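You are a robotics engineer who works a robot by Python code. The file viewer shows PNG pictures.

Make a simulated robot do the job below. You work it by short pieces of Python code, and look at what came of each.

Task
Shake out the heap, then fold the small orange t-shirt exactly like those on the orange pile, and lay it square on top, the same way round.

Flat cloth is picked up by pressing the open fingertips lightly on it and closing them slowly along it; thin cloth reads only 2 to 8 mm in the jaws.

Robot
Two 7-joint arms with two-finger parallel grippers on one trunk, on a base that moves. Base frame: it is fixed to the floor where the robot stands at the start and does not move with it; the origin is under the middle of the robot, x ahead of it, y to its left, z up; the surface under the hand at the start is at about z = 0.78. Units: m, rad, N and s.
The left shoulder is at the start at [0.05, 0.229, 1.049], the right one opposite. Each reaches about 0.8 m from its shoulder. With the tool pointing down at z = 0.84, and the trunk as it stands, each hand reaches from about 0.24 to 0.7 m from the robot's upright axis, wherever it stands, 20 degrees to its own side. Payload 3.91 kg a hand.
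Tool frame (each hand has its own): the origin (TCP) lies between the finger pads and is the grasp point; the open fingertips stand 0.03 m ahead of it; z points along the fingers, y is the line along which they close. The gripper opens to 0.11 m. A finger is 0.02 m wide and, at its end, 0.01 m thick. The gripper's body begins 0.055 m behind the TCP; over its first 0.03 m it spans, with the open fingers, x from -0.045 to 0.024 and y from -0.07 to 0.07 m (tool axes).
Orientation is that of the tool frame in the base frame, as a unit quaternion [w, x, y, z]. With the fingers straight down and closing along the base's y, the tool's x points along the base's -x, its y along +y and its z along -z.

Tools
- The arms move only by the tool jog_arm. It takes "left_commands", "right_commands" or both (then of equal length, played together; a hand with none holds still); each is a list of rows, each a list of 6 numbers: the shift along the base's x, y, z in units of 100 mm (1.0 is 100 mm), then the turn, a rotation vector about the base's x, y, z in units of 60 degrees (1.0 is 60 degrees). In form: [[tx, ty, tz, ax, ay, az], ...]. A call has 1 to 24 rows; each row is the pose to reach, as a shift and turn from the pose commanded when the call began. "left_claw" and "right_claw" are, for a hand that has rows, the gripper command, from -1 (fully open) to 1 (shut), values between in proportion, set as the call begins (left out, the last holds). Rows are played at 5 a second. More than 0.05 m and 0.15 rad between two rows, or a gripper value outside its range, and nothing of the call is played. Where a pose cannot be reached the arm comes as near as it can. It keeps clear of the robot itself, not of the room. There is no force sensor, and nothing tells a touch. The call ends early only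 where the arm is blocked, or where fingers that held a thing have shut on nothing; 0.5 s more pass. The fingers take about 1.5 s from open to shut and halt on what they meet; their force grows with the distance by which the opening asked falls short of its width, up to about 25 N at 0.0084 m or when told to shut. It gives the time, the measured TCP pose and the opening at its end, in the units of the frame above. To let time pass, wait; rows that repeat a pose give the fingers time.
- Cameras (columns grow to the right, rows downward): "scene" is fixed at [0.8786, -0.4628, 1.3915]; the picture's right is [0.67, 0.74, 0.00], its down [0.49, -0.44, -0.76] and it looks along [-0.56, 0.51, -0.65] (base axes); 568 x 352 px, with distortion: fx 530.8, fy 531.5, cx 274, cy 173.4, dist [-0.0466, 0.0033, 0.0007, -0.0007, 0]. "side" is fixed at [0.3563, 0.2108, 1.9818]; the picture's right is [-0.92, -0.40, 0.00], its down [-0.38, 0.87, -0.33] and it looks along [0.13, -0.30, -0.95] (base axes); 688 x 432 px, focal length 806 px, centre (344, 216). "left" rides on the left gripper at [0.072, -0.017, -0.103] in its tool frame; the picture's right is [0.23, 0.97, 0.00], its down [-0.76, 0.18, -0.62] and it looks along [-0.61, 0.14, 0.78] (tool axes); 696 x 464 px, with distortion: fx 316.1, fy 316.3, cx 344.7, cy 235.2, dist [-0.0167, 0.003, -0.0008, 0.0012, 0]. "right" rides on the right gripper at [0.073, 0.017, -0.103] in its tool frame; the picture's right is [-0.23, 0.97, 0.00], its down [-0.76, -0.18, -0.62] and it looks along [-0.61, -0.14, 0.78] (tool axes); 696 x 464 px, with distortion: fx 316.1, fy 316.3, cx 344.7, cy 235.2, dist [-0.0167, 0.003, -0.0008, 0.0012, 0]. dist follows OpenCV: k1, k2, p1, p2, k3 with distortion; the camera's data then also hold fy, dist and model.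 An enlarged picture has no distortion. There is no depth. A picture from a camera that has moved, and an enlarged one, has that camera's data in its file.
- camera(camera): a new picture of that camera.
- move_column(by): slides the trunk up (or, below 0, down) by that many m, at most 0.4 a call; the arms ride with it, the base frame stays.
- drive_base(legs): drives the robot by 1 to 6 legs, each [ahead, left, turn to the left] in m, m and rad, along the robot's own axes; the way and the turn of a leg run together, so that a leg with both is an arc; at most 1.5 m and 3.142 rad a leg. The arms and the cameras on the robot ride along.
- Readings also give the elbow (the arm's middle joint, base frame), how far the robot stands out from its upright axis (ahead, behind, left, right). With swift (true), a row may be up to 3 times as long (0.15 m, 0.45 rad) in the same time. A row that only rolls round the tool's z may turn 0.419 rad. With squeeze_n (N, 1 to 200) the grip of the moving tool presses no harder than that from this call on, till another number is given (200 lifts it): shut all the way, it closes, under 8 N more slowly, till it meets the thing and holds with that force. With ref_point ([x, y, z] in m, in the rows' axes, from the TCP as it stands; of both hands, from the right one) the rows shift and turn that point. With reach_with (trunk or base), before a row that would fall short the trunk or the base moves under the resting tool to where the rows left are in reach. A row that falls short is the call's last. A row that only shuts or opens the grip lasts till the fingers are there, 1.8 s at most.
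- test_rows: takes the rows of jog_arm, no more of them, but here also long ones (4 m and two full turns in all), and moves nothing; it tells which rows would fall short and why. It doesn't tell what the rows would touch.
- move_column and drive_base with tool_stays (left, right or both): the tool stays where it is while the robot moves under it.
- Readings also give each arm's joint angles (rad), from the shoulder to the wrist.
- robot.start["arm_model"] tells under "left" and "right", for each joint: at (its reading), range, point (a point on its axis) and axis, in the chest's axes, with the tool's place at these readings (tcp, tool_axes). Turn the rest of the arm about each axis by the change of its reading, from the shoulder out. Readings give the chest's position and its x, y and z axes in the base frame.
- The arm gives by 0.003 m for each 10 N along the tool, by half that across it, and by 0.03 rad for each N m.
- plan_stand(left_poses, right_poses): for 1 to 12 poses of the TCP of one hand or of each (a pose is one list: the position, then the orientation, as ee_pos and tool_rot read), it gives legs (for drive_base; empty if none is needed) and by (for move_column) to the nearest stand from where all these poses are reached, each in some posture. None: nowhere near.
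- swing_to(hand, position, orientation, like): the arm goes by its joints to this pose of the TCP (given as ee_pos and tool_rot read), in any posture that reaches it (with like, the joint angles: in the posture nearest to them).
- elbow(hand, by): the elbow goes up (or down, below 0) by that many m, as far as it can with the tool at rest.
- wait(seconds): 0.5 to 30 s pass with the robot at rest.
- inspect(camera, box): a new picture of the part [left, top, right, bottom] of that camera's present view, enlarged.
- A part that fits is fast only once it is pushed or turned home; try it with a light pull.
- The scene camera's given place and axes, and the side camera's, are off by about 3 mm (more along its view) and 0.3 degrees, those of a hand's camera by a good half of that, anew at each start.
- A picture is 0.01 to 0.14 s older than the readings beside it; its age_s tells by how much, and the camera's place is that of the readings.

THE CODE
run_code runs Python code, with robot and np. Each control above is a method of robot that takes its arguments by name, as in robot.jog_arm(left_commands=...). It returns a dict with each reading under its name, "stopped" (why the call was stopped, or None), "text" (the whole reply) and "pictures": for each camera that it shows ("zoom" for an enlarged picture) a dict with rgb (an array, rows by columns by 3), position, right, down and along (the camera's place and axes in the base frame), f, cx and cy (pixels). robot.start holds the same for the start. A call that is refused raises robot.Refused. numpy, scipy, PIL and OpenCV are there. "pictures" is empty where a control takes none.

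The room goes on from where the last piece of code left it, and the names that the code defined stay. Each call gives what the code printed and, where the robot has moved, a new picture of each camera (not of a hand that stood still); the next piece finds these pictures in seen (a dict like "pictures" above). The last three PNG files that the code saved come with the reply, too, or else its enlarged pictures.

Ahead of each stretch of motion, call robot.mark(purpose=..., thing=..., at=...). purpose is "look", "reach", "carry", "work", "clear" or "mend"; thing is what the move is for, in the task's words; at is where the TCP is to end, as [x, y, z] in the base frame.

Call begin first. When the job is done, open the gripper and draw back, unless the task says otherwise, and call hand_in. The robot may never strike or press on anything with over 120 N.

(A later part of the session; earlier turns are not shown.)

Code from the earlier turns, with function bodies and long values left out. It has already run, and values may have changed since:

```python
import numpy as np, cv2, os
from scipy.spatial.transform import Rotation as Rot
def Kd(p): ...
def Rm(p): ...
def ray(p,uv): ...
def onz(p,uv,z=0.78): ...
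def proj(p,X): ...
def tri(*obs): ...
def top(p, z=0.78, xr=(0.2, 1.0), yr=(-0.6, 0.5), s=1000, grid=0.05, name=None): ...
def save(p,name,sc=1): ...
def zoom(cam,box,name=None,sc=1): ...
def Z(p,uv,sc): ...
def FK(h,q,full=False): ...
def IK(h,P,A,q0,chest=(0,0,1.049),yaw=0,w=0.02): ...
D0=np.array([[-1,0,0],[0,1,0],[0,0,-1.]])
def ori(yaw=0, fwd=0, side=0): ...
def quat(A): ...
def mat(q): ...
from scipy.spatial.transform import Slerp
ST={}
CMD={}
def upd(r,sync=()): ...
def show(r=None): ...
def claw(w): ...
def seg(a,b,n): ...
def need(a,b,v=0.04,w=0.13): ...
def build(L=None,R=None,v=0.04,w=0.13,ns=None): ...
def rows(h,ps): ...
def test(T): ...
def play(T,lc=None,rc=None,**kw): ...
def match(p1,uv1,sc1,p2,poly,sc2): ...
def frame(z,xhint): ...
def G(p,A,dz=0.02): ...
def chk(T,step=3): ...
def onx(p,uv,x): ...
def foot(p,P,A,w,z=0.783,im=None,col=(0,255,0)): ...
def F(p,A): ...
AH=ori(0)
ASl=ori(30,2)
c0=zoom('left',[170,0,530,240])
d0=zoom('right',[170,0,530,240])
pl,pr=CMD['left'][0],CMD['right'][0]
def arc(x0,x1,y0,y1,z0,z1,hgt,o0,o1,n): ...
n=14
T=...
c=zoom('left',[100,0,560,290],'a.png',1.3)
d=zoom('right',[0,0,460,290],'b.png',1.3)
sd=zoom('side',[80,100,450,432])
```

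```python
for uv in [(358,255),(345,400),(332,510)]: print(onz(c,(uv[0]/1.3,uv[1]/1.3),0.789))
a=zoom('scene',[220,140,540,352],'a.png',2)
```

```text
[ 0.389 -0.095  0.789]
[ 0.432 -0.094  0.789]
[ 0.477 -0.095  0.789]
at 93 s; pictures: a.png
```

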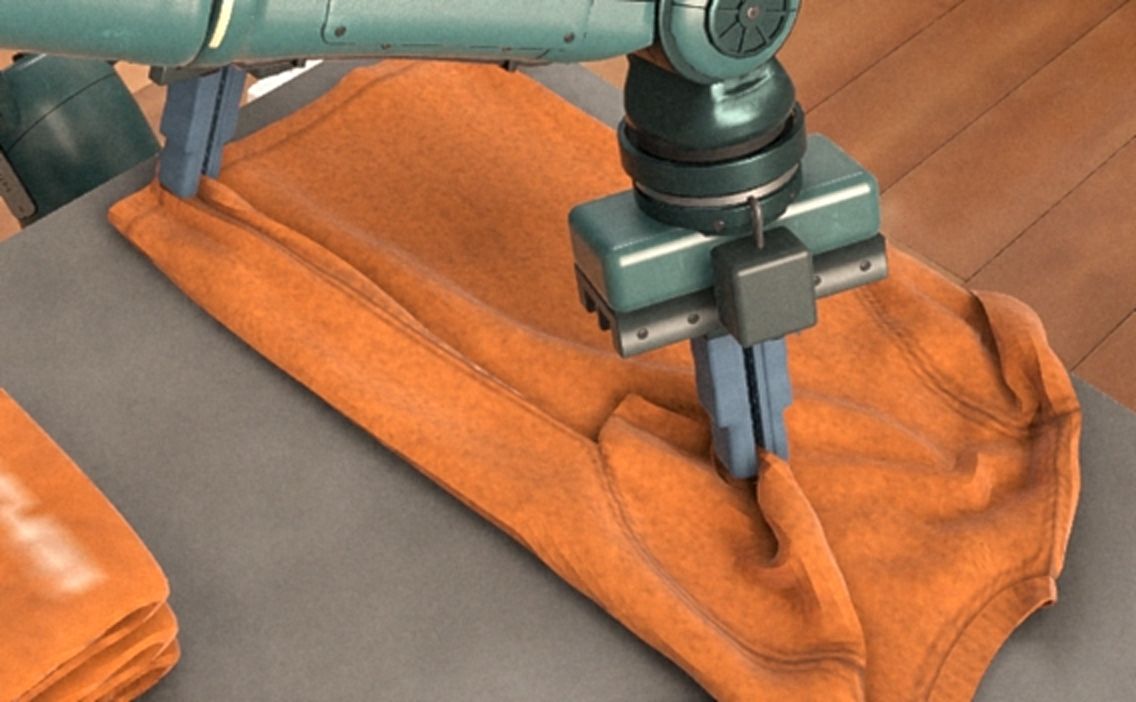

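```python
pl,pr=CMD['left'][0],CMD['right'][0]
r=play(build(L=[(pl+[-0.003,0.011,-0.001],None)],R=[(pr+[0.002,0.002,-0.003],None)],v=0.008))
robot.mark(purpose='clear',thing='right side of the small orange t-shirt',at=[0.69,0.03,0.89])
pl,pr=CMD['left'][0],CMD['right'][0]
r=play(build(L=[(pl,None)],R=[(pr,None)]),lc=claw(0.036),rc=claw(0.036))
robot.mark(purpose='reach',thing='left sleeve and left hem corner of the small orange t-shirt',at=[0.70,0.19,0.88])
T=build(L=[(pl+[0,0.016,0.008],None),(pl+[0,0.035,0.055],None),((0.47,0.17,0.91),ori(-10,0,-5)),((0.60,0.23,0.91),ori(-22,0,-5)),((0.69,0.20,0.89),ori(-30,2,-3))],
        R=[(pr+[0.009,0.015,0.008],None),(pr+[0.012,0.02,0.055],None),((0.60,-0.04,0.92),ori(-15,10,0)),((0.48,0.03,0.91),ori(0,0,0)),((0.425,0.125,0.88),ori(10,0,0))],v=[0.012,0.03,0.045,0.045,0.04]); test(T); chk(T,4)
```

```text
t 94.0 stopped None base [0.1226, -0.0725, 0.0] chest [0.1229, -0.0707, 1.049] out [0.59, 0.3, 0.43, 0.3]
  left [ 0.4   -0.039  0.825] z [-0.002 -0.24  -0.971] y [ 0.004  0.971 -0.24 ] open 0.0024 q [ 1.737  0.506 -1.88   2.334  1.457 -1.072  1.831] elb [0.45  0.292 1.089]
  right [0.683 0.012 0.829] z [ 0.343  0.001 -0.939] y [0.471 0.865 0.173] open 0.0029 q [ 1.693 -0.119 -1.929  1.073 -1.62   1.176 -1.372] elb [ 0.477 -0.244  1.079]
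t 94.8 stopped None base [0.1226, -0.0725, 0.0] chest [0.1229, -0.0707, 1.049] out [0.59, 0.3, 0.43, 0.3]
  left [ 0.4   -0.039  0.826] z [-0.002 -0.24  -0.971] y [ 0.004  0.971 -0.24 ] open 0.0365 q [ 1.737  0.506 -1.88   2.334  1.457 -1.072  1.831] elb [0.45  0.292 1.09 ]
  right [0.683 0.012 0.829] z [ 0.343  0.001 -0.939] y [0.471 0.865 0.173] open 0.036 q [ 1.693 -0.119 -1.929  1.073 -1.62   1.176 -1.372] elb [ 0.477 -0.244  1.079]
16 rows: every row is in reach
l 0 [ 0.399 -0.031  0.829] [ 1.748  0.542 -1.88   2.358  1.462 -1.073  1.822] 0.0 0.0 elb [0.445 0.302 1.091]
l 4 [0.413 0.031 0.886] [ 1.881  0.804 -1.792  2.405  1.723 -1.204  1.53 ] 0.0 0.0 elb [0.392 0.368 1.115]
l 8 [0.47 0.17 0.91] [ 1.954  1.172 -1.813  2.237  1.798 -1.493  0.87 ] 0.0 0.0 elb [0.303 0.437 1.096]
l 12 [0.6  0.23 0.91] [ 1.87   1.009 -1.816  1.671  1.799 -1.513  0.255] 0.0 0.0 elb [0.348 0.41  1.098]
l 15 [0.69 0.2  0.89] [ 1.771  0.714 -1.811  1.275  1.774 -1.456  0.012] 0.0 0.0 elb [0.416 0.347 1.094]
r 0 [0.687 0.02  0.832] [ 1.688 -0.153 -1.92   1.015 -1.608  1.187 -1.403] 0.0 0.0 elb [ 0.475 -0.234  1.078]
r 4 [0.676 0.018 0.891] [ 1.787 -0.119 -1.844  1.064 -1.528  1.292 -1.48 ] 0.0 0.0 elb [ 0.472 -0.244  1.109]
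r 8 [ 0.6  -0.04  0.92] [ 1.884  0.135 -1.781  1.49  -1.416  1.393 -1.554] 0.0 0.0 elb [ 0.469 -0.322  1.141]
r 12 [0.48 0.03 0.91] [ 1.86  -0.037 -1.692  1.601 -1.283  1.435 -1.541] 0.0 0.0 elb [ 0.47  -0.268  1.135]
r 15 [0.425 0.125 0.88 ] [ 1.808 -0.361 -1.696  1.389 -1.311  1.409 -1.601] 0.0 0.0 elb [ 0.448 -0.172  1.113]
at 95 s; pictures: scene, right, left, side
```

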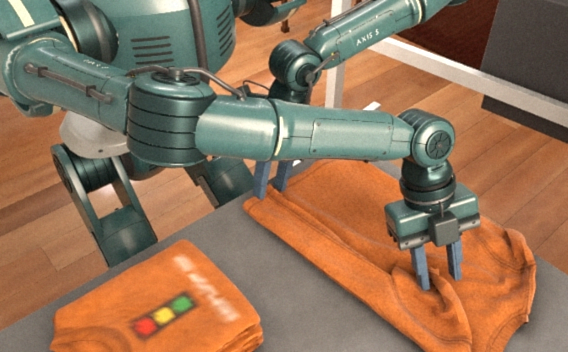

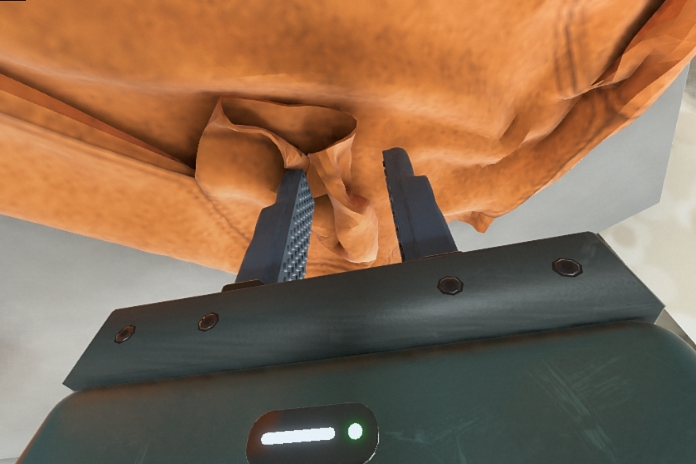

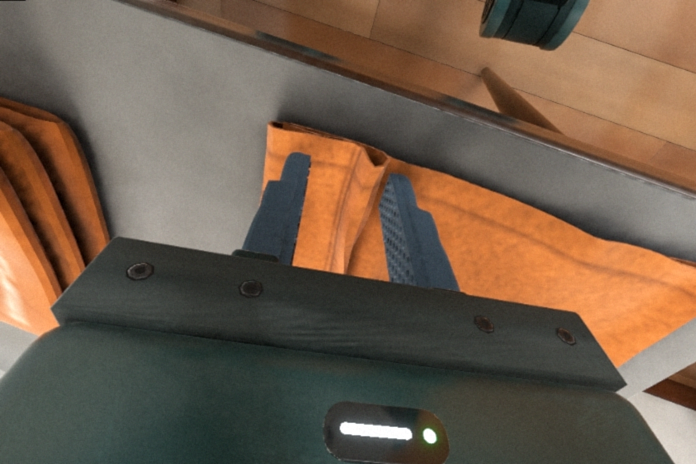

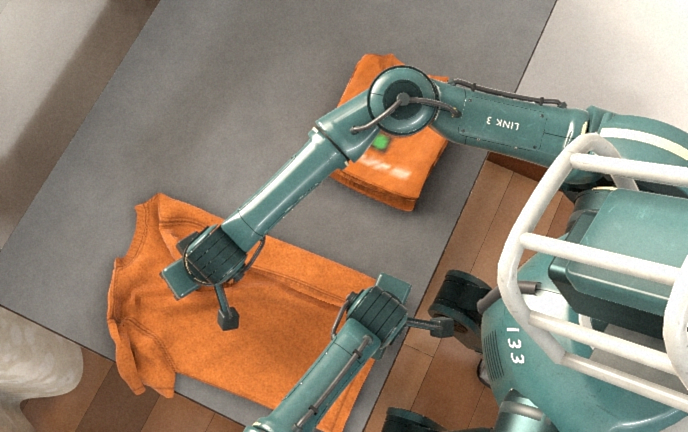

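```python
r=play(T)
c=zoom('left',[100,0,560,290],'b.png',1.4); d=zoom('right',[100,0,560,290])
a=zoom('scene',[220,120,568,352],'a.png',2)
sd=zoom('side',[80,100,450,432])
top(sd,z=0.785,xr=(0.34,0.86),yr=(-0.27,0.27),s=1800,name='c.png');
for o in (ori(0),ori(0,0,6)):
    test(build(R=[F((0.408,0.137,0.783),o)]))
```

```text
t 98.6 stopped None base [0.1226, -0.0725, 0.0] chest [0.1227, -0.0706, 1.0481] out [0.62, 0.3, 0.48, 0.3]
  left [0.69 0.2  0.89] z [ 0.032 -0.052 -0.998] y [ 0.497  0.867 -0.029] open 0.0365 q [ 1.777  0.707 -1.822  1.267  1.784 -1.454  0.01 ] elb [0.416 0.345 1.094]
  right [0.425 0.125 0.88 ] z [ 0.004 -0.002 -1.   ] y [-0.169  0.986 -0.002] open 0.036 q [ 1.813 -0.361 -1.698  1.388 -1.307  1.408 -1.597] elb [ 0.448 -0.171  1.114]
2 rows: every row is in reach
2 rows: every row is in reach
at 99 s; pictures: scene, right, left, side, b.png, a.png, c.png
```

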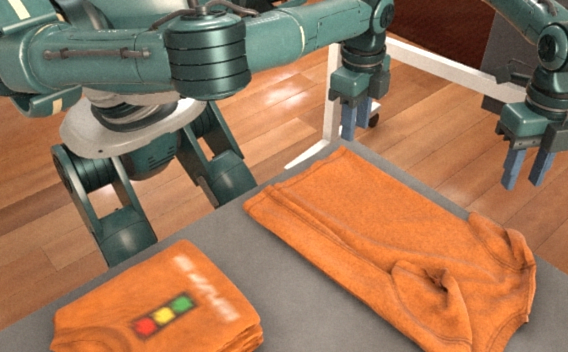

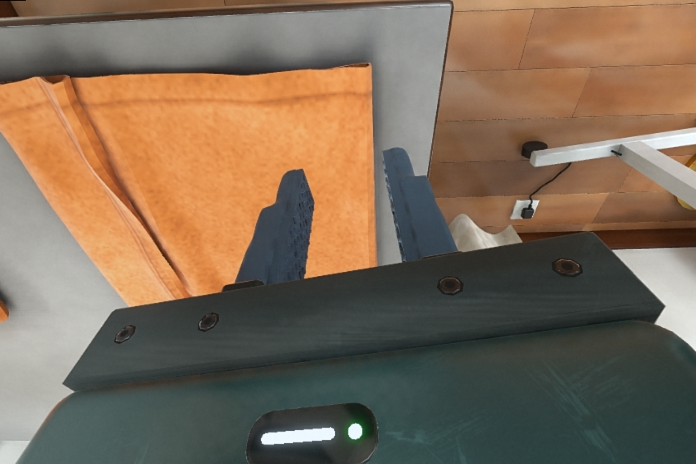

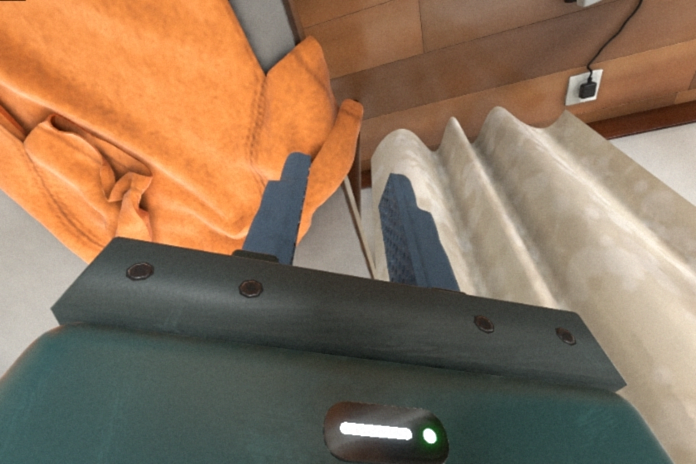

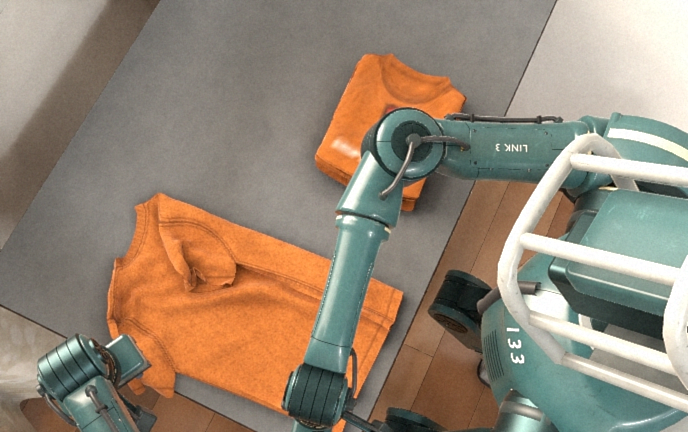

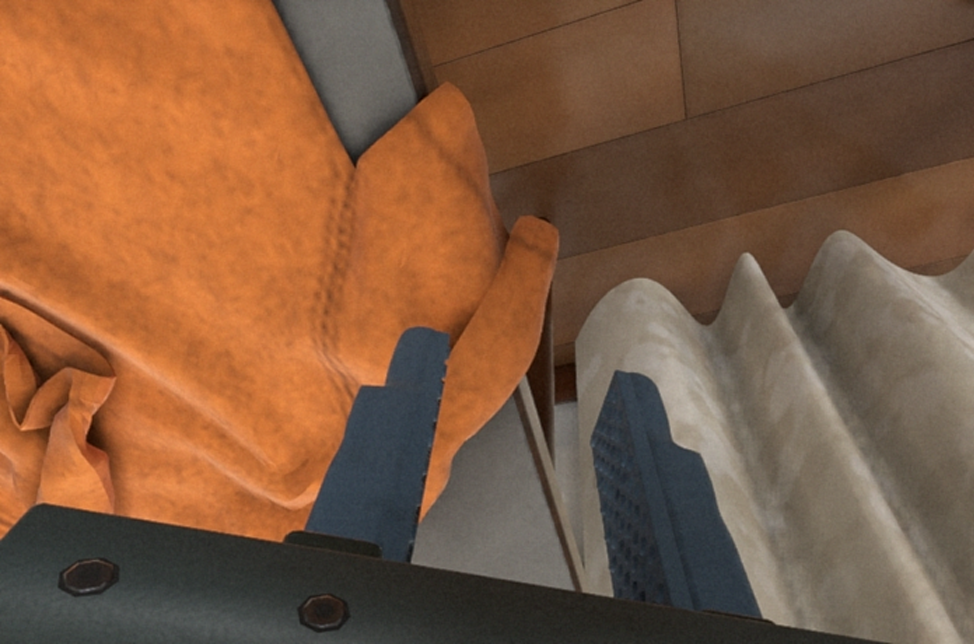

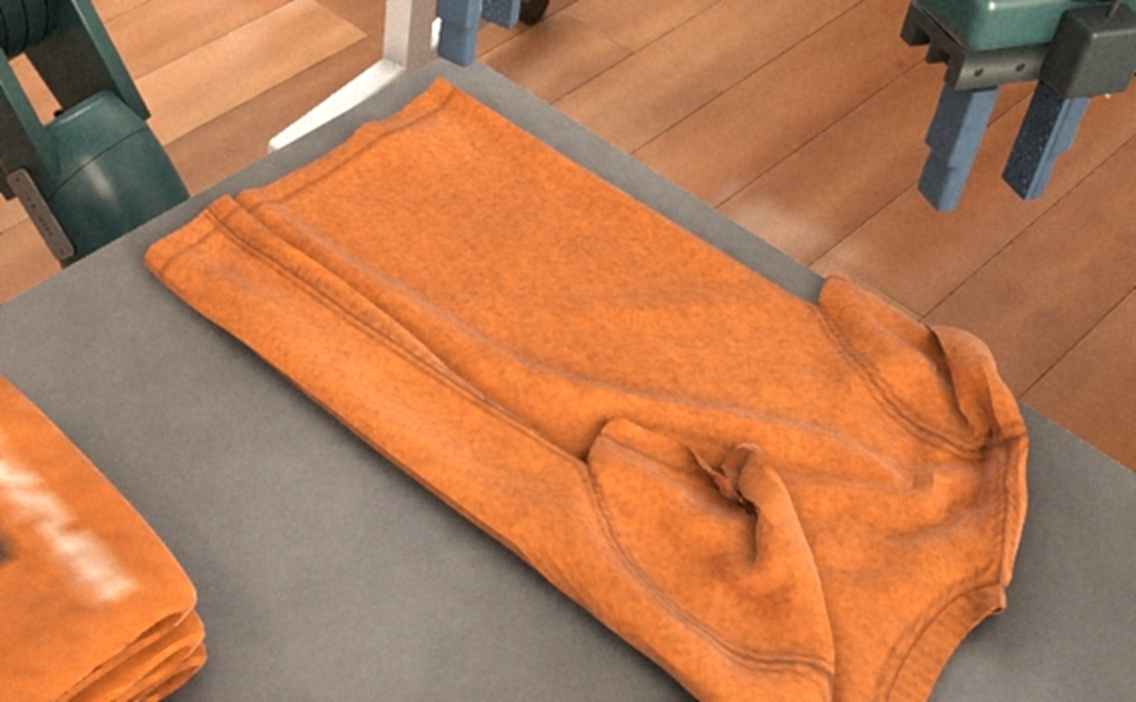

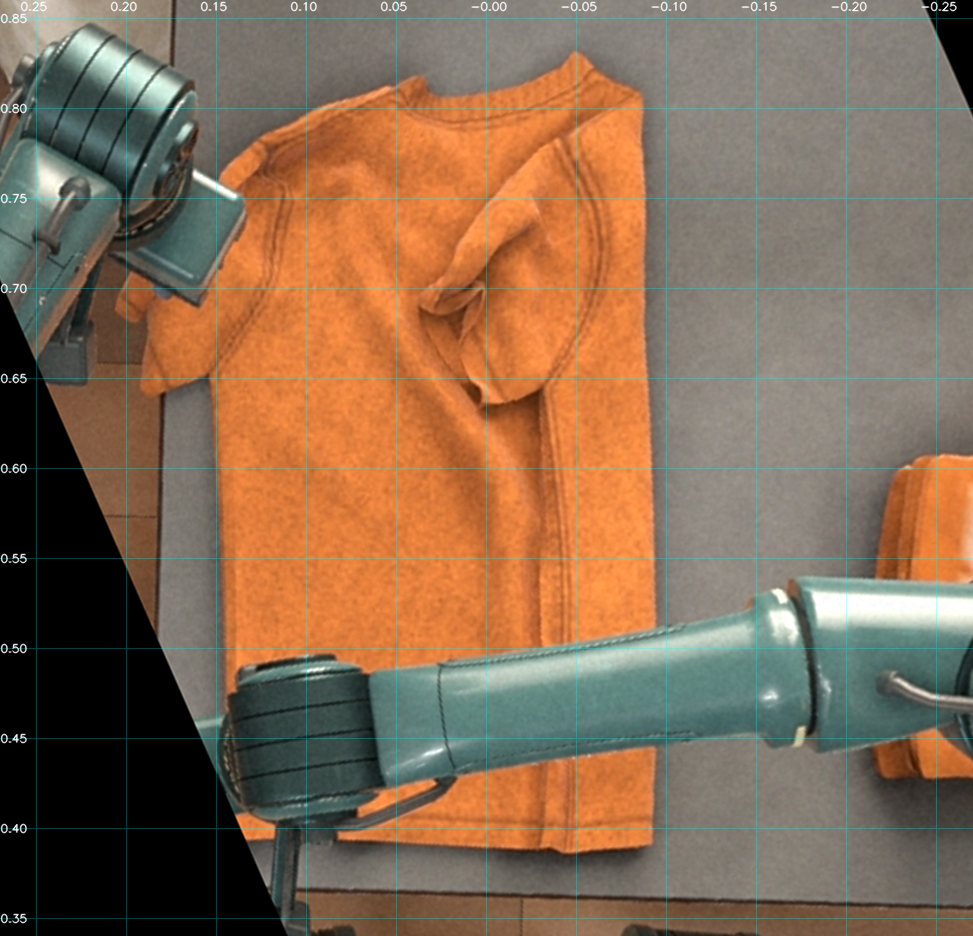

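```python
print('roll end',tri(Z(c,(520,218),1.4),Z(a,(932,327),2)))
print('under corner',tri(Z(c,(447,83),1.4),Z(a,(832,276),2)))
print('armpit',tri(Z(c,(356,165),1.4),Z(a,(818,303),2)))
for uv in[(500,275),(470,320),(450,350)]: print(match(c,uv,1.4,a,[(932,327),(945,360),(955,400),(968,425)],2))
for uv in[(557,240),(548,300),(528,370),(480,425)]: print('outer',match(c,uv,1.4,a,[(950,328),(988,347),(1000,375),(1022,405)],2))
dd=robot.camera(camera='right')['pictures']['right']
print('hem corner',onz(dd,(371,64),0.786),onz(dd,(376,200),0.784),'right fold',onz(dd,(0,133),0.788))
print('hem corner tri',tri((dd,(371,64)),Z(a,(440,77),2)))
AL2=ori(-25,2); PL=F((0.703,0.192,0.789),AL2)[0]
save(foot(c,PL,AL2,0.036,z=None),'b.png',1.4)
a2=zoom('scene',[440,190,560,300],'a.png',2)
```

```text
roll end (array([0.689, 0.2  , 0.769]), [0.007111270560381723, 0.007111270560381577])
under corner (array([0.64 , 0.189, 0.777]), [0.0006711681461424372, 0.0006711681461424782])
armpit (array([0.65 , 0.158, 0.785]), [5.431369911006004e-05, 5.4313699110248825e-05])
(array([0.696, 0.188, 0.782]), 0.002866824102840705)
(array([0.701, 0.176, 0.794]), 0.0011262933230401923)
(array([0.705, 0.168, 0.802]), 5.652059872534392e-06)
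outer (array([0.697, 0.208, 0.767]), 0.00490546729410009)
outer (array([0.707, 0.199, 0.779]), 7.930482034552827e-05)
outer (array([0.724, 0.188, 0.791]), 9.910988958759729e-05)
outer (array([0.73 , 0.17 , 0.808]), 2.5937230147151427e-05)
hem corner [0.386 0.142 0.786] [0.477 0.145 0.784] right fold [ 0.41  -0.094  0.788]
hem corner tri (array([0.387, 0.144, 0.792]), [0.0023725200957649423, 0.00237252009576495])
at 99 s; pictures: b.png, a.png
```

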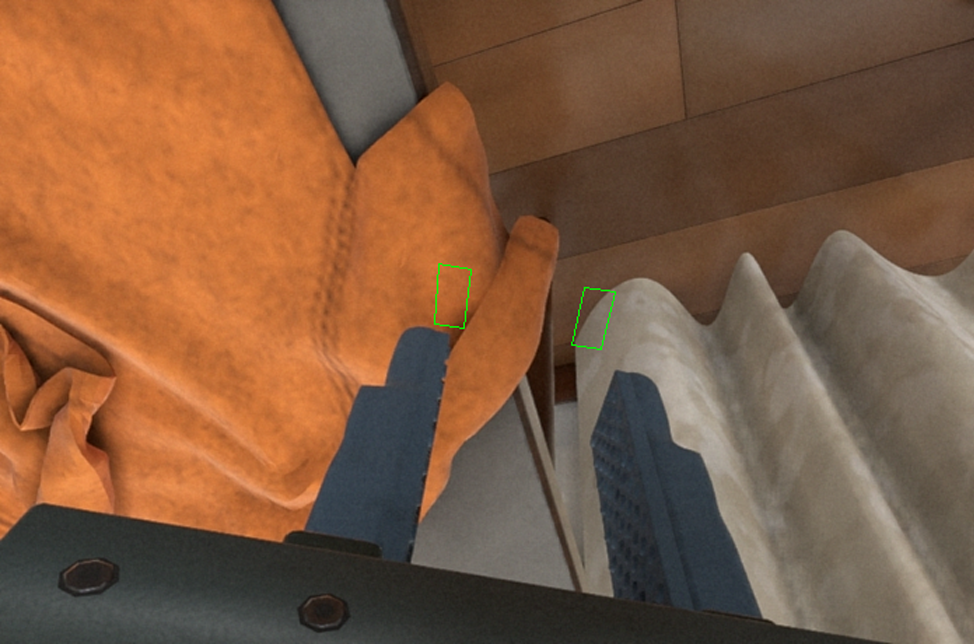

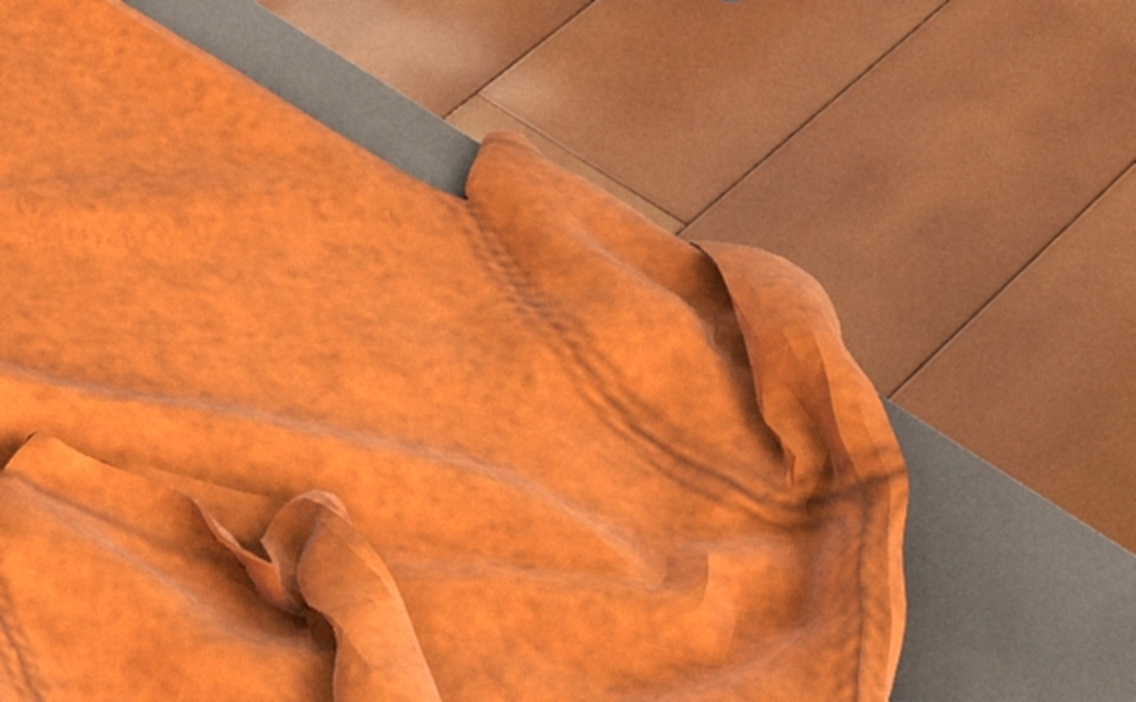

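```python
b=zoom('side',[100,320,190,410],'b.png',1.8)
c2=zoom('left',[260,20,410,200],'c.png',1.5)
```

```text
at 99 s; pictures: b.png, c.png
```

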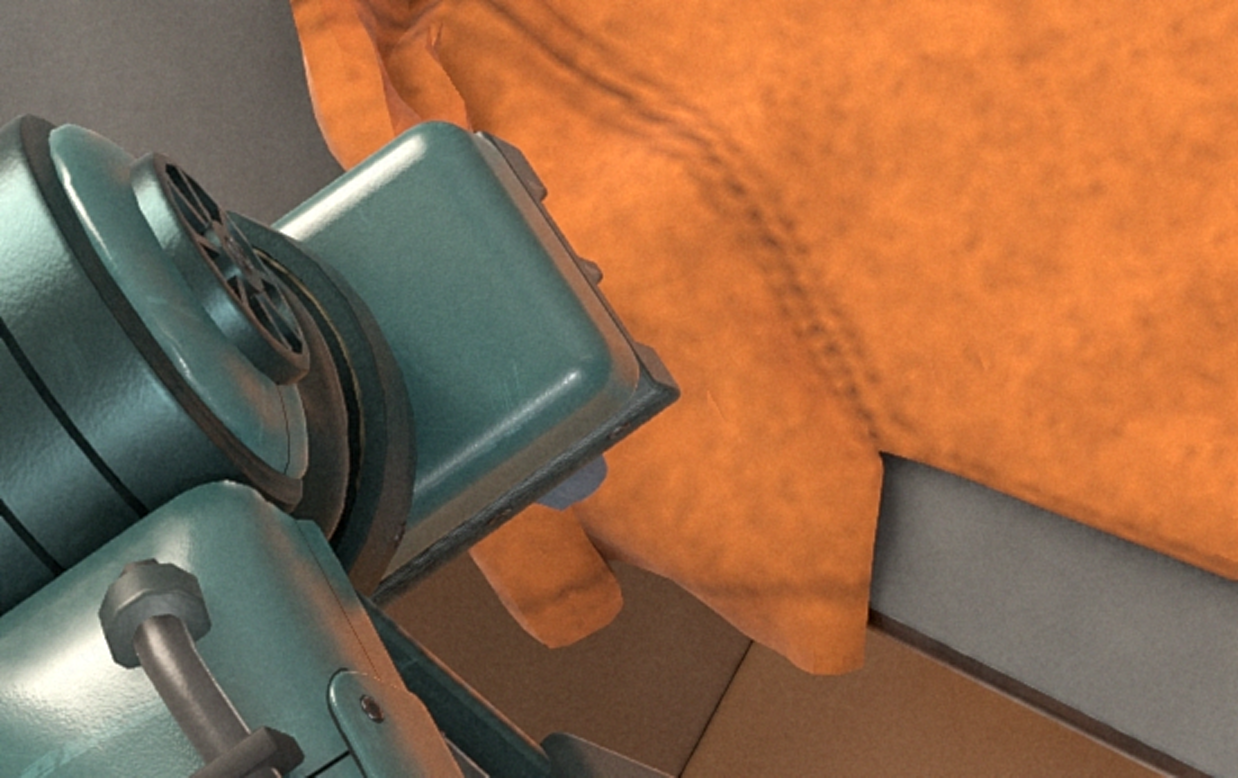

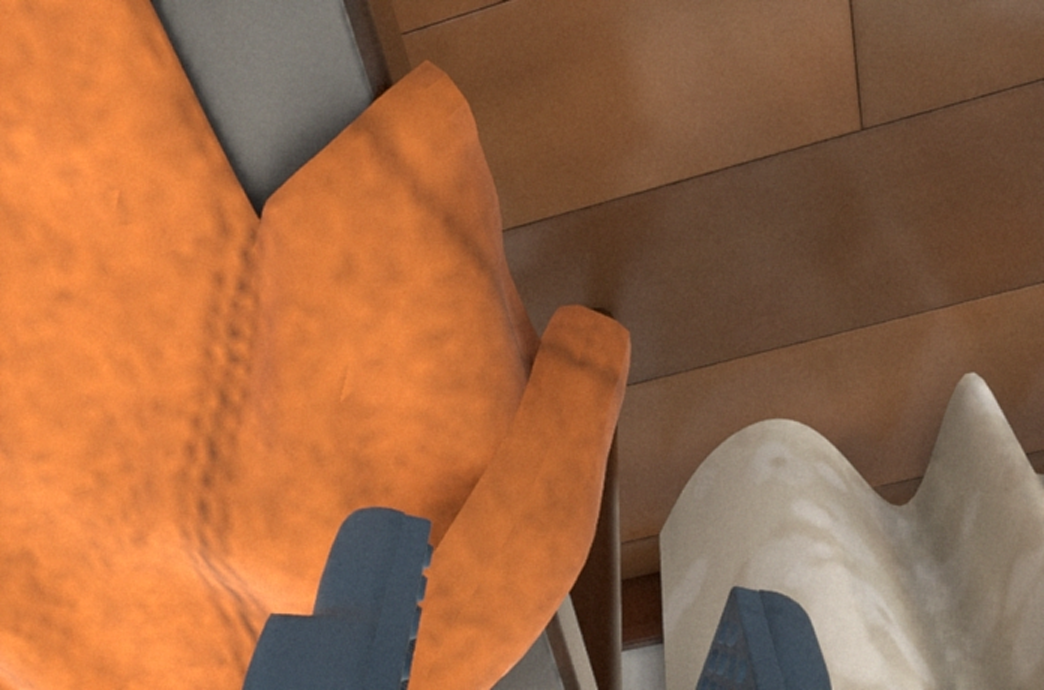

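```python
def ori2(yaw,roll,fwd=0):
    # roll: lean about the hand's own width axis; below 0 the fingertips point to the -y finger's side
    return (Rot.from_euler('y',-fwd,degrees=True)*Rot.from_euler('z',yaw,degrees=True)*Rot.from_euler('x',roll,degrees=True)).as_matrix()@D0
AL2=ori2(-28,-25); PL=F((0.708,0.189,0.779),AL2)[0]
for s in(-1,1): print(PL+0.03*AL2[:,2]+s*0.019*AL2[:,1],PL+0.03*AL2[:,2]+s*0.029*AL2[:,1])
robot.mark(purpose='reach',thing='left sleeve and left hem corner of the small orange t-shirt',at=list(map(float,PL)))
AH=ori(0,0,2)
T=build(L=[(PL+[0,0.003,0.03],AL2),(PL,AL2)],R=[((0.408,0.137,0.838),AH),((0.406,0.137,0.8135),AH)],v=[0.022,0.014]); test(T)
r=play(T,lc=claw(0.038),rc=claw(0.032))
c0=zoom('left',[170,0,530,240]); d0=zoom('right',[170,0,530,240])
save(np.hstack([c0['rgb'],d0['rgb']]),'b.png')
a2=zoom('scene',[440,190,560,300],'a.png',2)
```

```text
[0.7   0.174 0.787] [0.696 0.166 0.791]
[0.716 0.204 0.771] [0.72  0.212 0.767]
7 rows: every row is in reach
t 100.5 stopped None base [0.1226, -0.0725, 0.0] chest [0.1226, -0.0708, 1.0482] out [0.67, 0.3, 0.41, 0.3]
  left [0.714 0.2   0.806] z [-0.198 -0.371 -0.907] y [ 0.427  0.8   -0.421] open 0.0365 q [ 1.482  0.48  -1.676  0.595  2.051 -1.592 -0.405] elb [0.455 0.284 1.021]
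  right [0.407 0.137 0.815] z [ 0.002  0.03  -1.   ] y [-0.002  1.     0.03 ] open 0.0319 q [ 1.714 -0.415 -1.817  1.403 -1.391  1.265 -1.363] elb [ 0.447 -0.157  1.083]
at 101 s; pictures: scene, right, left, side, b.png, a.png
```

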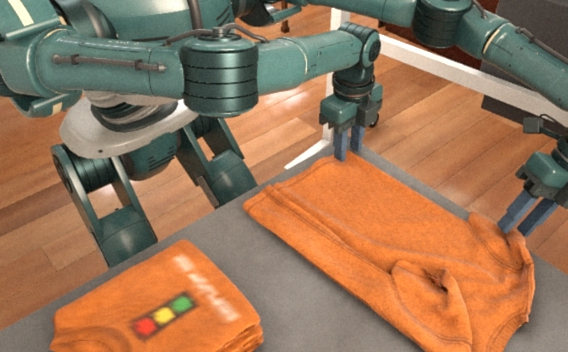

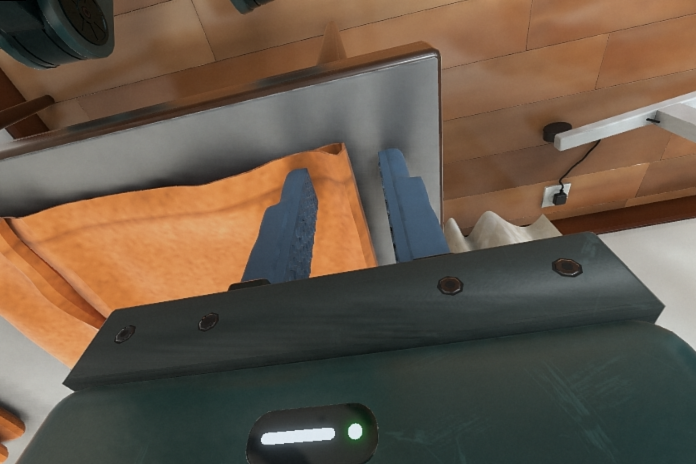

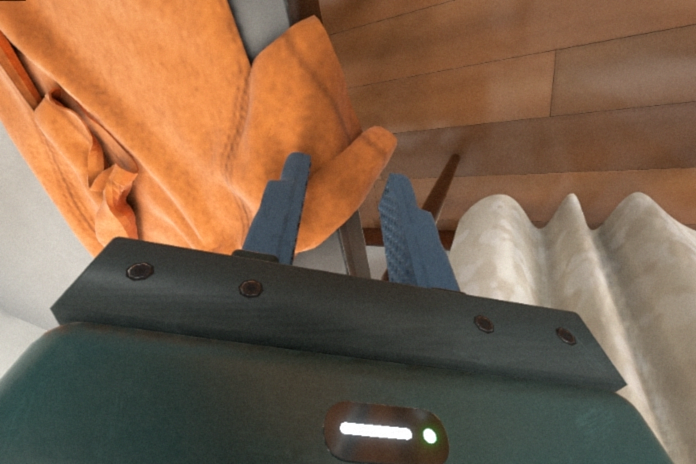

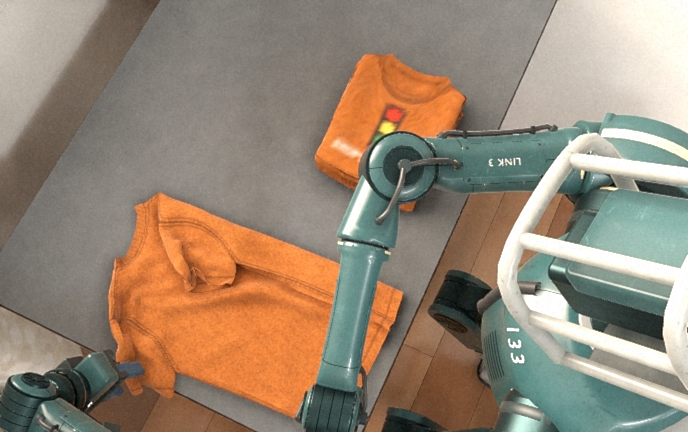

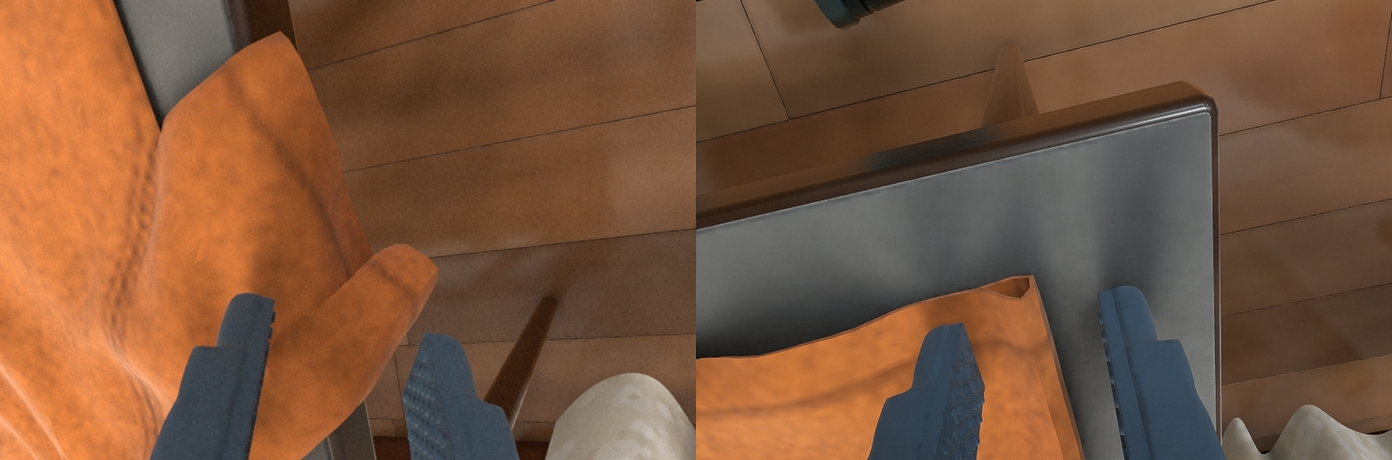

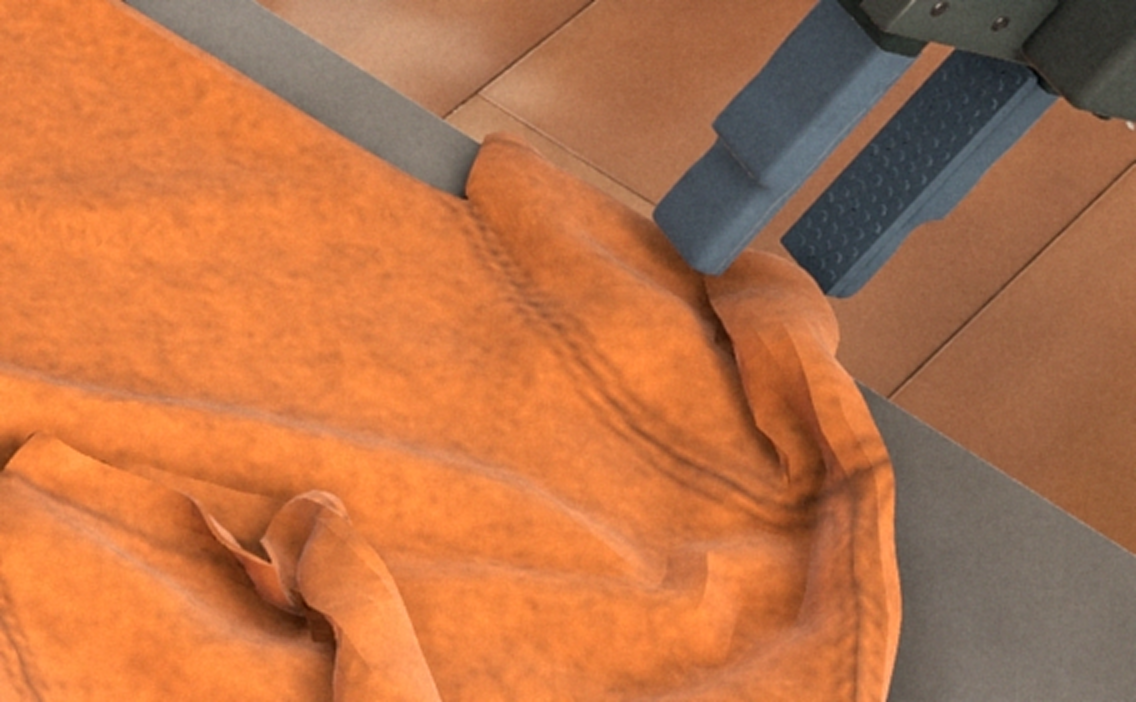

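```python
X,e=tri(Z(c2,(598,312),1.5),(c0,(412,248))); print(X,e)
X2,e=tri(Z(c2,(428,62),1.5),(c0,(280,32))); print(X2,e)
X3,e=tri(Z(c2,(261,216),1.5),(c0,(161,130))); print(X3,e)
Pm=np.array(ST['left_ee_pos']); Am=mat(ST['left_tool_rot'])
print('tool frame',Am.T@(X-Pm))
for uv in [(345,290),(310,315),(285,335)]:
    Y=match(c0,uv,1,a2,[(705,280),(712,305),(735,345),(745,390),(780,465)],2); print('inner',Y,Am.T@(Y[0]-Pm))
for uv in [(410,330),(385,370),(350,415),(310,450)]:
    Y=match(c0,uv,1,a2,[(750,250),(790,260),(825,295),(838,330),(836,355),(870,400)],2); print('outer',Y,Am.T@(Y[0]-Pm))
b=zoom('side',[90,320,190,410],'b.png',1.8)
```

```text
[0.691 0.201 0.749] [0.0004131990913492019, 0.0004131990913490324]
[0.639 0.188 0.774] [4.599024000077308e-06, 4.599023999983856e-06]
[0.651 0.156 0.781] [0.00015878375385021347, 0.00015878375385036084]
tool frame [0.021 0.015 0.056]
inner (array([0.698, 0.19 , 0.771]), 0.0033113327927044977) [0.009 0.    0.039]
inner (array([0.701, 0.182, 0.778]), 0.002630239714301148) [ 0.003 -0.008  0.035]
inner (array([0.703, 0.177, 0.783]), 0.0019155213178726886) [-0.001 -0.014  0.032]
outer (array([0.706, 0.206, 0.774]), 4.626772980615138e-05) [0.01  0.015 0.029]
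outer (array([0.713, 0.201, 0.781]), 5.191853537949155e-05) [0.001 0.01  0.023]
outer (array([0.722, 0.192, 0.788]), 2.4671146935530442e-05) [-0.01   0.004  0.018]
outer (array([0.728, 0.183, 0.796]), 2.748598148109937e-06) [-0.02  -0.004  0.013]
at 101 s; pictures: b.png
```

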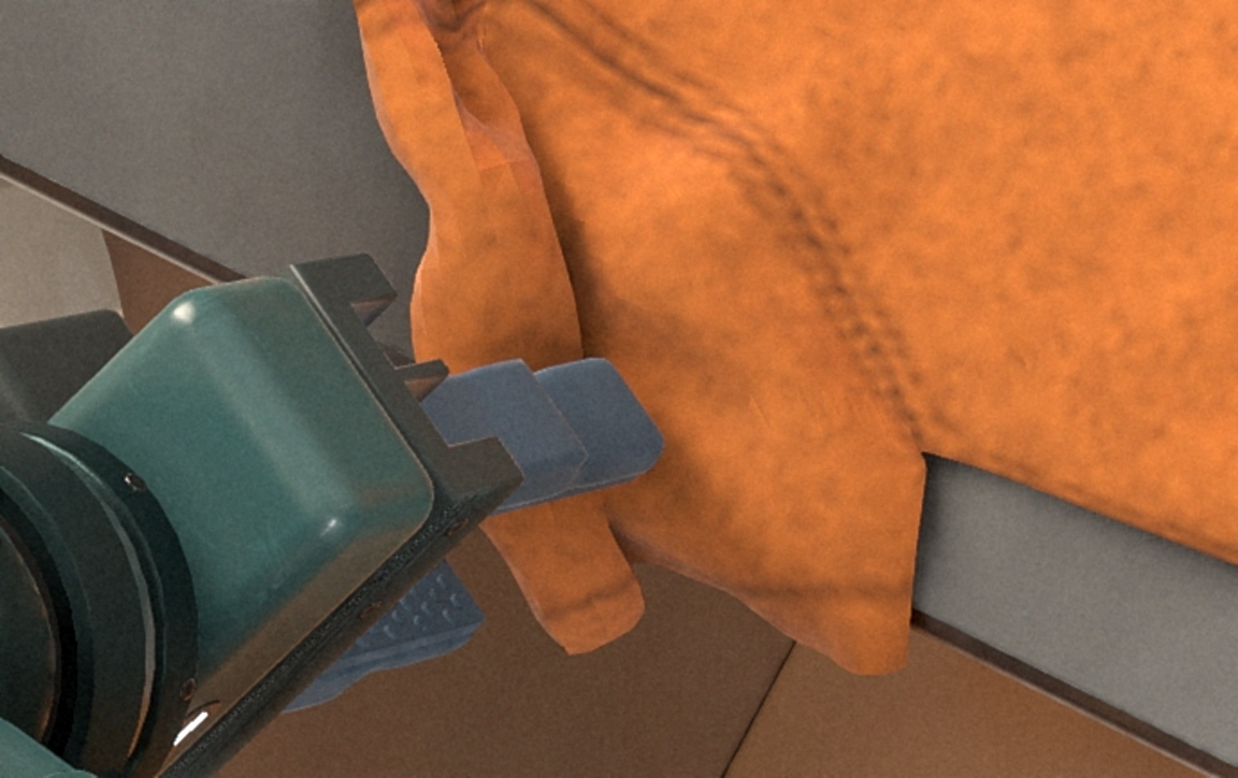

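```python
AL2=ori2(-35,-22); PL=F((0.713,0.184,0.7775),AL2)[0]
r=play(build(L=[(PL,AL2)],v=0.01))
pl,pr=CMD['left'][0],CMD['right'][0]
T=build(L=[(pl,None),(pl,None)],R=[(pr+[0,-0.014,0],None),(pr+[0,-0.014,0],None)],ns=[2,2])
r=play(T,lc=1,rc=1)
c=zoom('left',[170,0,530,240]); d=zoom('right',[170,0,530,240])
save(np.hstack([c['rgb'],d['rgb']]),'b.png')
a2=zoom('scene',[440,190,560,300],'a.png',2)
```

```text
t 101.4 stopped None base [0.1226, -0.0725, 0.0] chest [0.1225, -0.0706, 1.0481] out [0.68, 0.3, 0.39, 0.3]
  left [0.72  0.193 0.806] z [-0.214 -0.307 -0.927] y [ 0.532  0.76  -0.375] open 0.0365 q [ 1.491  0.414 -1.691  0.531  2.    -1.618 -0.515] elb [0.463 0.265 1.022]
  right [0.407 0.137 0.815] z [-0.    0.03 -1.  ] y [-0.002  1.     0.03 ] open 0.0322 q [ 1.714 -0.415 -1.817  1.401 -1.391  1.267 -1.365] elb [ 0.447 -0.156  1.083]
t 102.5 stopped None base [0.1226, -0.0724, 0.0] chest [0.1225, -0.0707, 1.0481] out [0.68, 0.3, 0.39, 0.3]
  left [0.72  0.193 0.807] z [-0.215 -0.309 -0.927] y [ 0.533  0.758 -0.376] open 0.0036 q [ 1.491  0.415 -1.689  0.534  2.002 -1.618 -0.513] elb [0.463 0.266 1.023]
  right [0.406 0.124 0.815] z [-0.002  0.036 -0.999] y [0.    0.999 0.036] open 0.0024 q [ 1.721 -0.37  -1.82   1.47  -1.401  1.25  -1.342] elb [ 0.453 -0.169  1.086]
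at 103 s; pictures: scene, right, left, side, b.png, a.png
```

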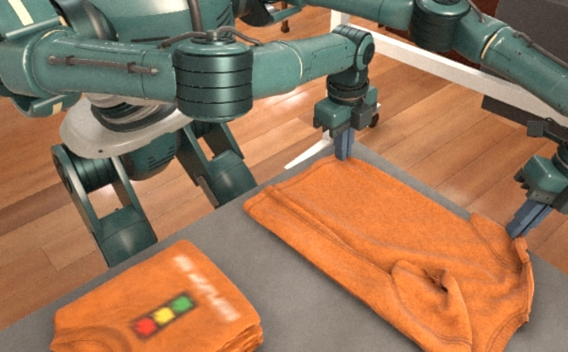

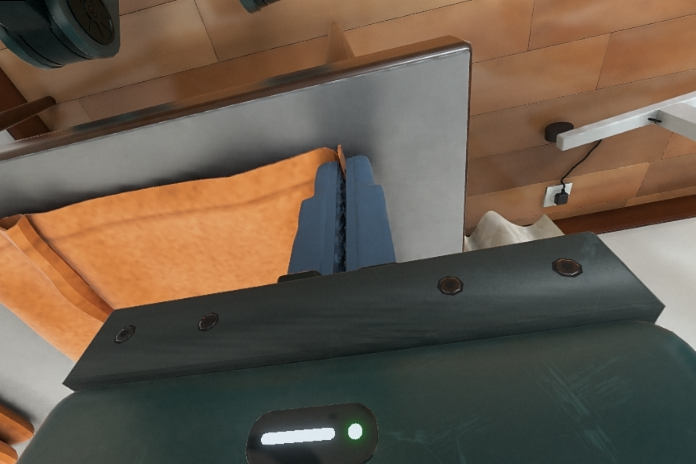

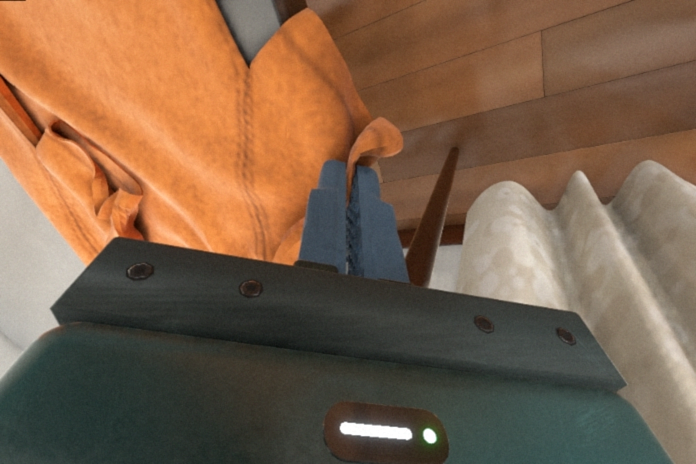

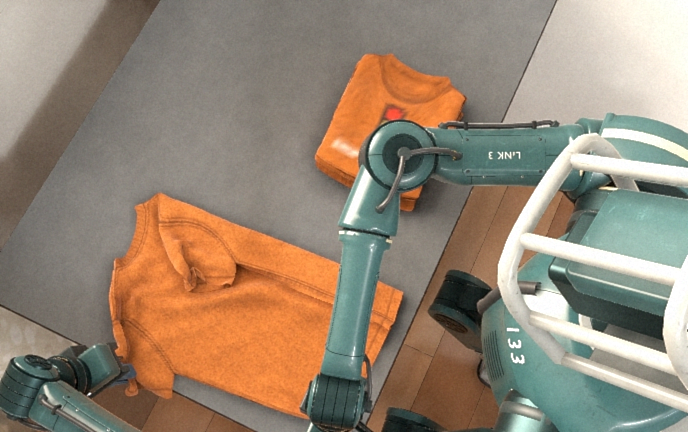

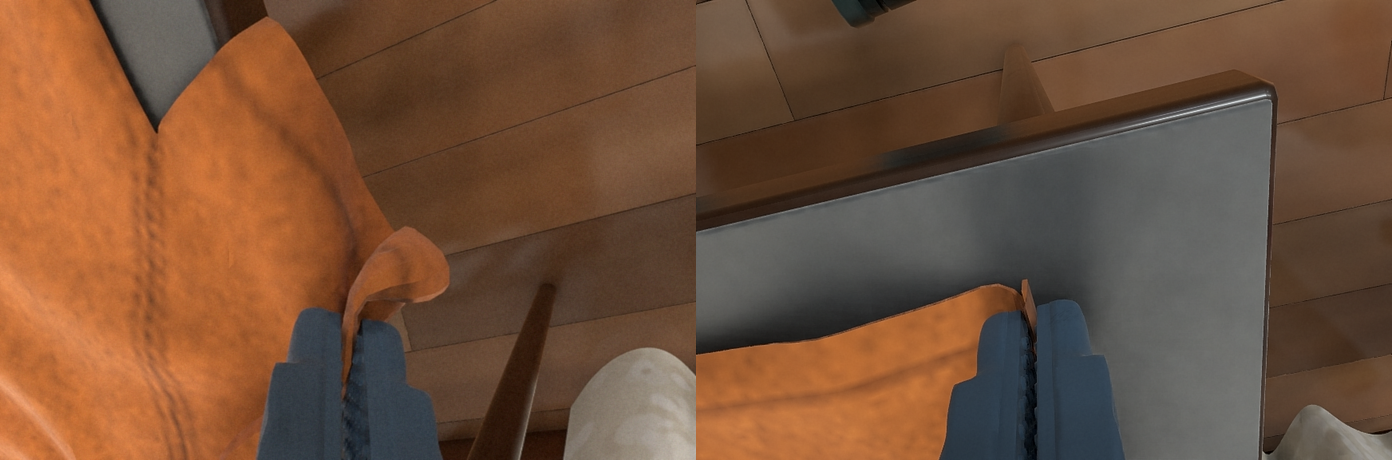

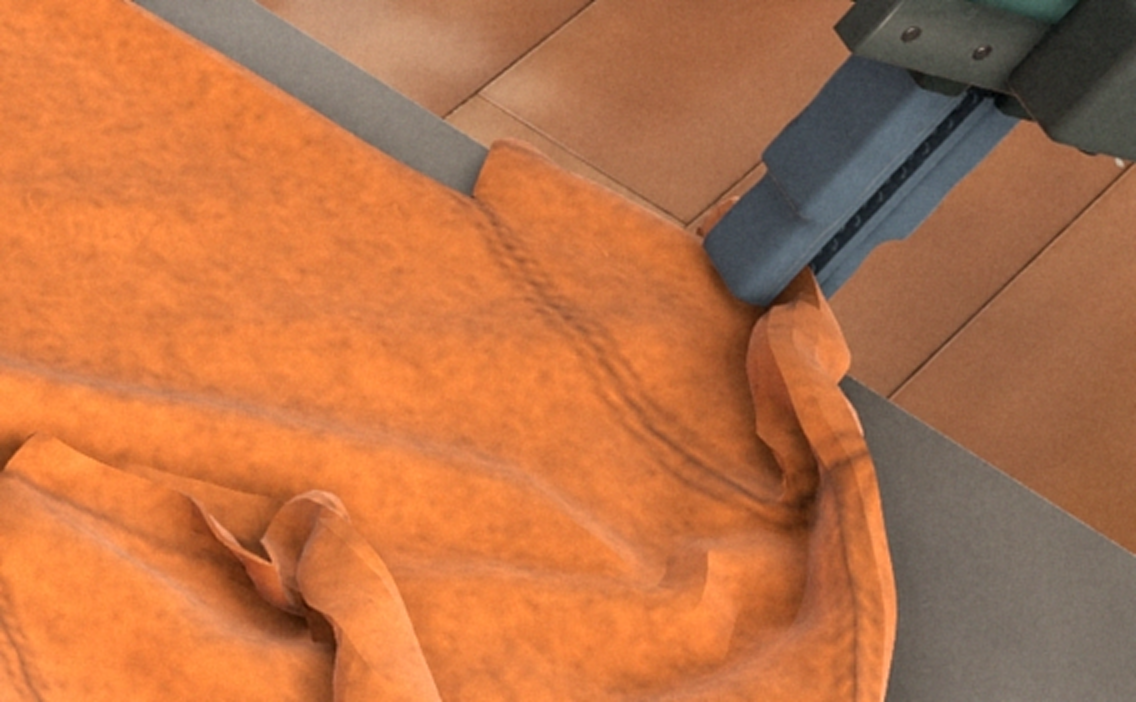

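```python
robot.mark(purpose='work',thing='fold the left side of the small orange t-shirt onto its back',at=[0.718,0.0,0.84])
def arc2(p0,p1,hgt,A0,A1,n):
    out=[]; sl=Slerp([0,1],Rot.from_matrix([A0,A1])); p0=np.array(p0); p1=np.array(p1)
    for k in range(1,n+1):
        s=k/n; th=np.pi*s; w=(1-np.cos(th))/2
        p=p0+(p1-p0)*w; p[2]=p0[2]+(p1[2]-p0[2])*s+hgt*np.sin(th)
        out.append(F(p,sl(s).as_matrix()))
    return out
n=14
T={'left':arc2((0.713,0.184,0.779),(0.724,0.004,0.812),0.075,CMD['left'][1],ori(30,10,0),n),
   'right':arc2((0.406,0.124,0.785),(0.404,0.044,0.799),0.029,CMD['right'][1],ori(0,0,14),n)}
test(T); chk(T,6)
r=play(T)
c=zoom('left',[200,0,696,290],'b.png',1.3); d=robot.camera(camera='right')['pictures']['right']
a=zoom('scene',[220,120,568,352],'a.png',2)
sd=zoom('side',[80,100,450,432])
top(sd,z=0.785,xr=(0.34,0.86),yr=(-0.27,0.27),s=1800,name='c.png');
```

```text
14 rows: every row is in reach
l 0 [0.718 0.191 0.826] [ 1.535  0.486 -1.692  0.68   1.996 -1.584 -0.354] 0.0 0.0 elb [0.456 0.285 1.036]
l 6 [0.718 0.1   0.9  ] [ 1.727  0.497 -1.743  1.091  1.906 -1.412  0.525] 0.0 0.0 elb [0.451 0.289 1.089]
l 12 [0.719 0.007 0.856] [ 1.731  0.259 -1.882  1.135  1.729 -1.262  1.296] 0.0 0.0 elb [0.474 0.219 1.091]
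l 13 [0.719 0.004 0.842] [ 1.718  0.233 -1.912  1.132  1.698 -1.246  1.406] 0.0 0.0 elb [0.476 0.212 1.086]
r 0 [0.406 0.122 0.822] [ 1.735 -0.353 -1.804  1.494 -1.401  1.248 -1.335] 0.0 0.0 elb [ 0.454 -0.174  1.09 ]
r 6 [0.405 0.08  0.851] [ 1.788 -0.158 -1.757  1.745 -1.434  1.187 -1.268] 0.0 0.0 elb [ 0.469 -0.232  1.11 ]
r 12 [0.404 0.038 0.834] [ 1.76   0.013 -1.81   1.948 -1.56   1.067 -1.21 ] 0.0 0.0 elb [ 0.478 -0.284  1.102]
r 13 [0.404 0.037 0.828] [ 1.749  0.023 -1.822  1.96  -1.586  1.047 -1.202] 0.0 0.0 elb [ 0.479 -0.287  1.098]
t 105.9 stopped None base [0.1226, -0.0725, 0.0] chest [0.1226, -0.0708, 1.0471] out [0.64, 0.3, 0.35, 0.3]
  left [0.719 0.004 0.841] z [ 0.172 -0.004 -0.985] y [-0.491  0.867 -0.089] open 0.0036 q [ 1.747  0.223 -1.965  1.131  1.751 -1.213  1.396] elb [0.475 0.209 1.093]
  right [0.405 0.036 0.829] z [-0.001  0.24  -0.971] y [0.006 0.971 0.24 ] open 0.0022 q [ 1.747  0.026 -1.817  1.958 -1.583  1.054 -1.203] elb [ 0.48  -0.288  1.097]
at 106 s; pictures: scene, right, left, side, b.png, a.png, c.png
```

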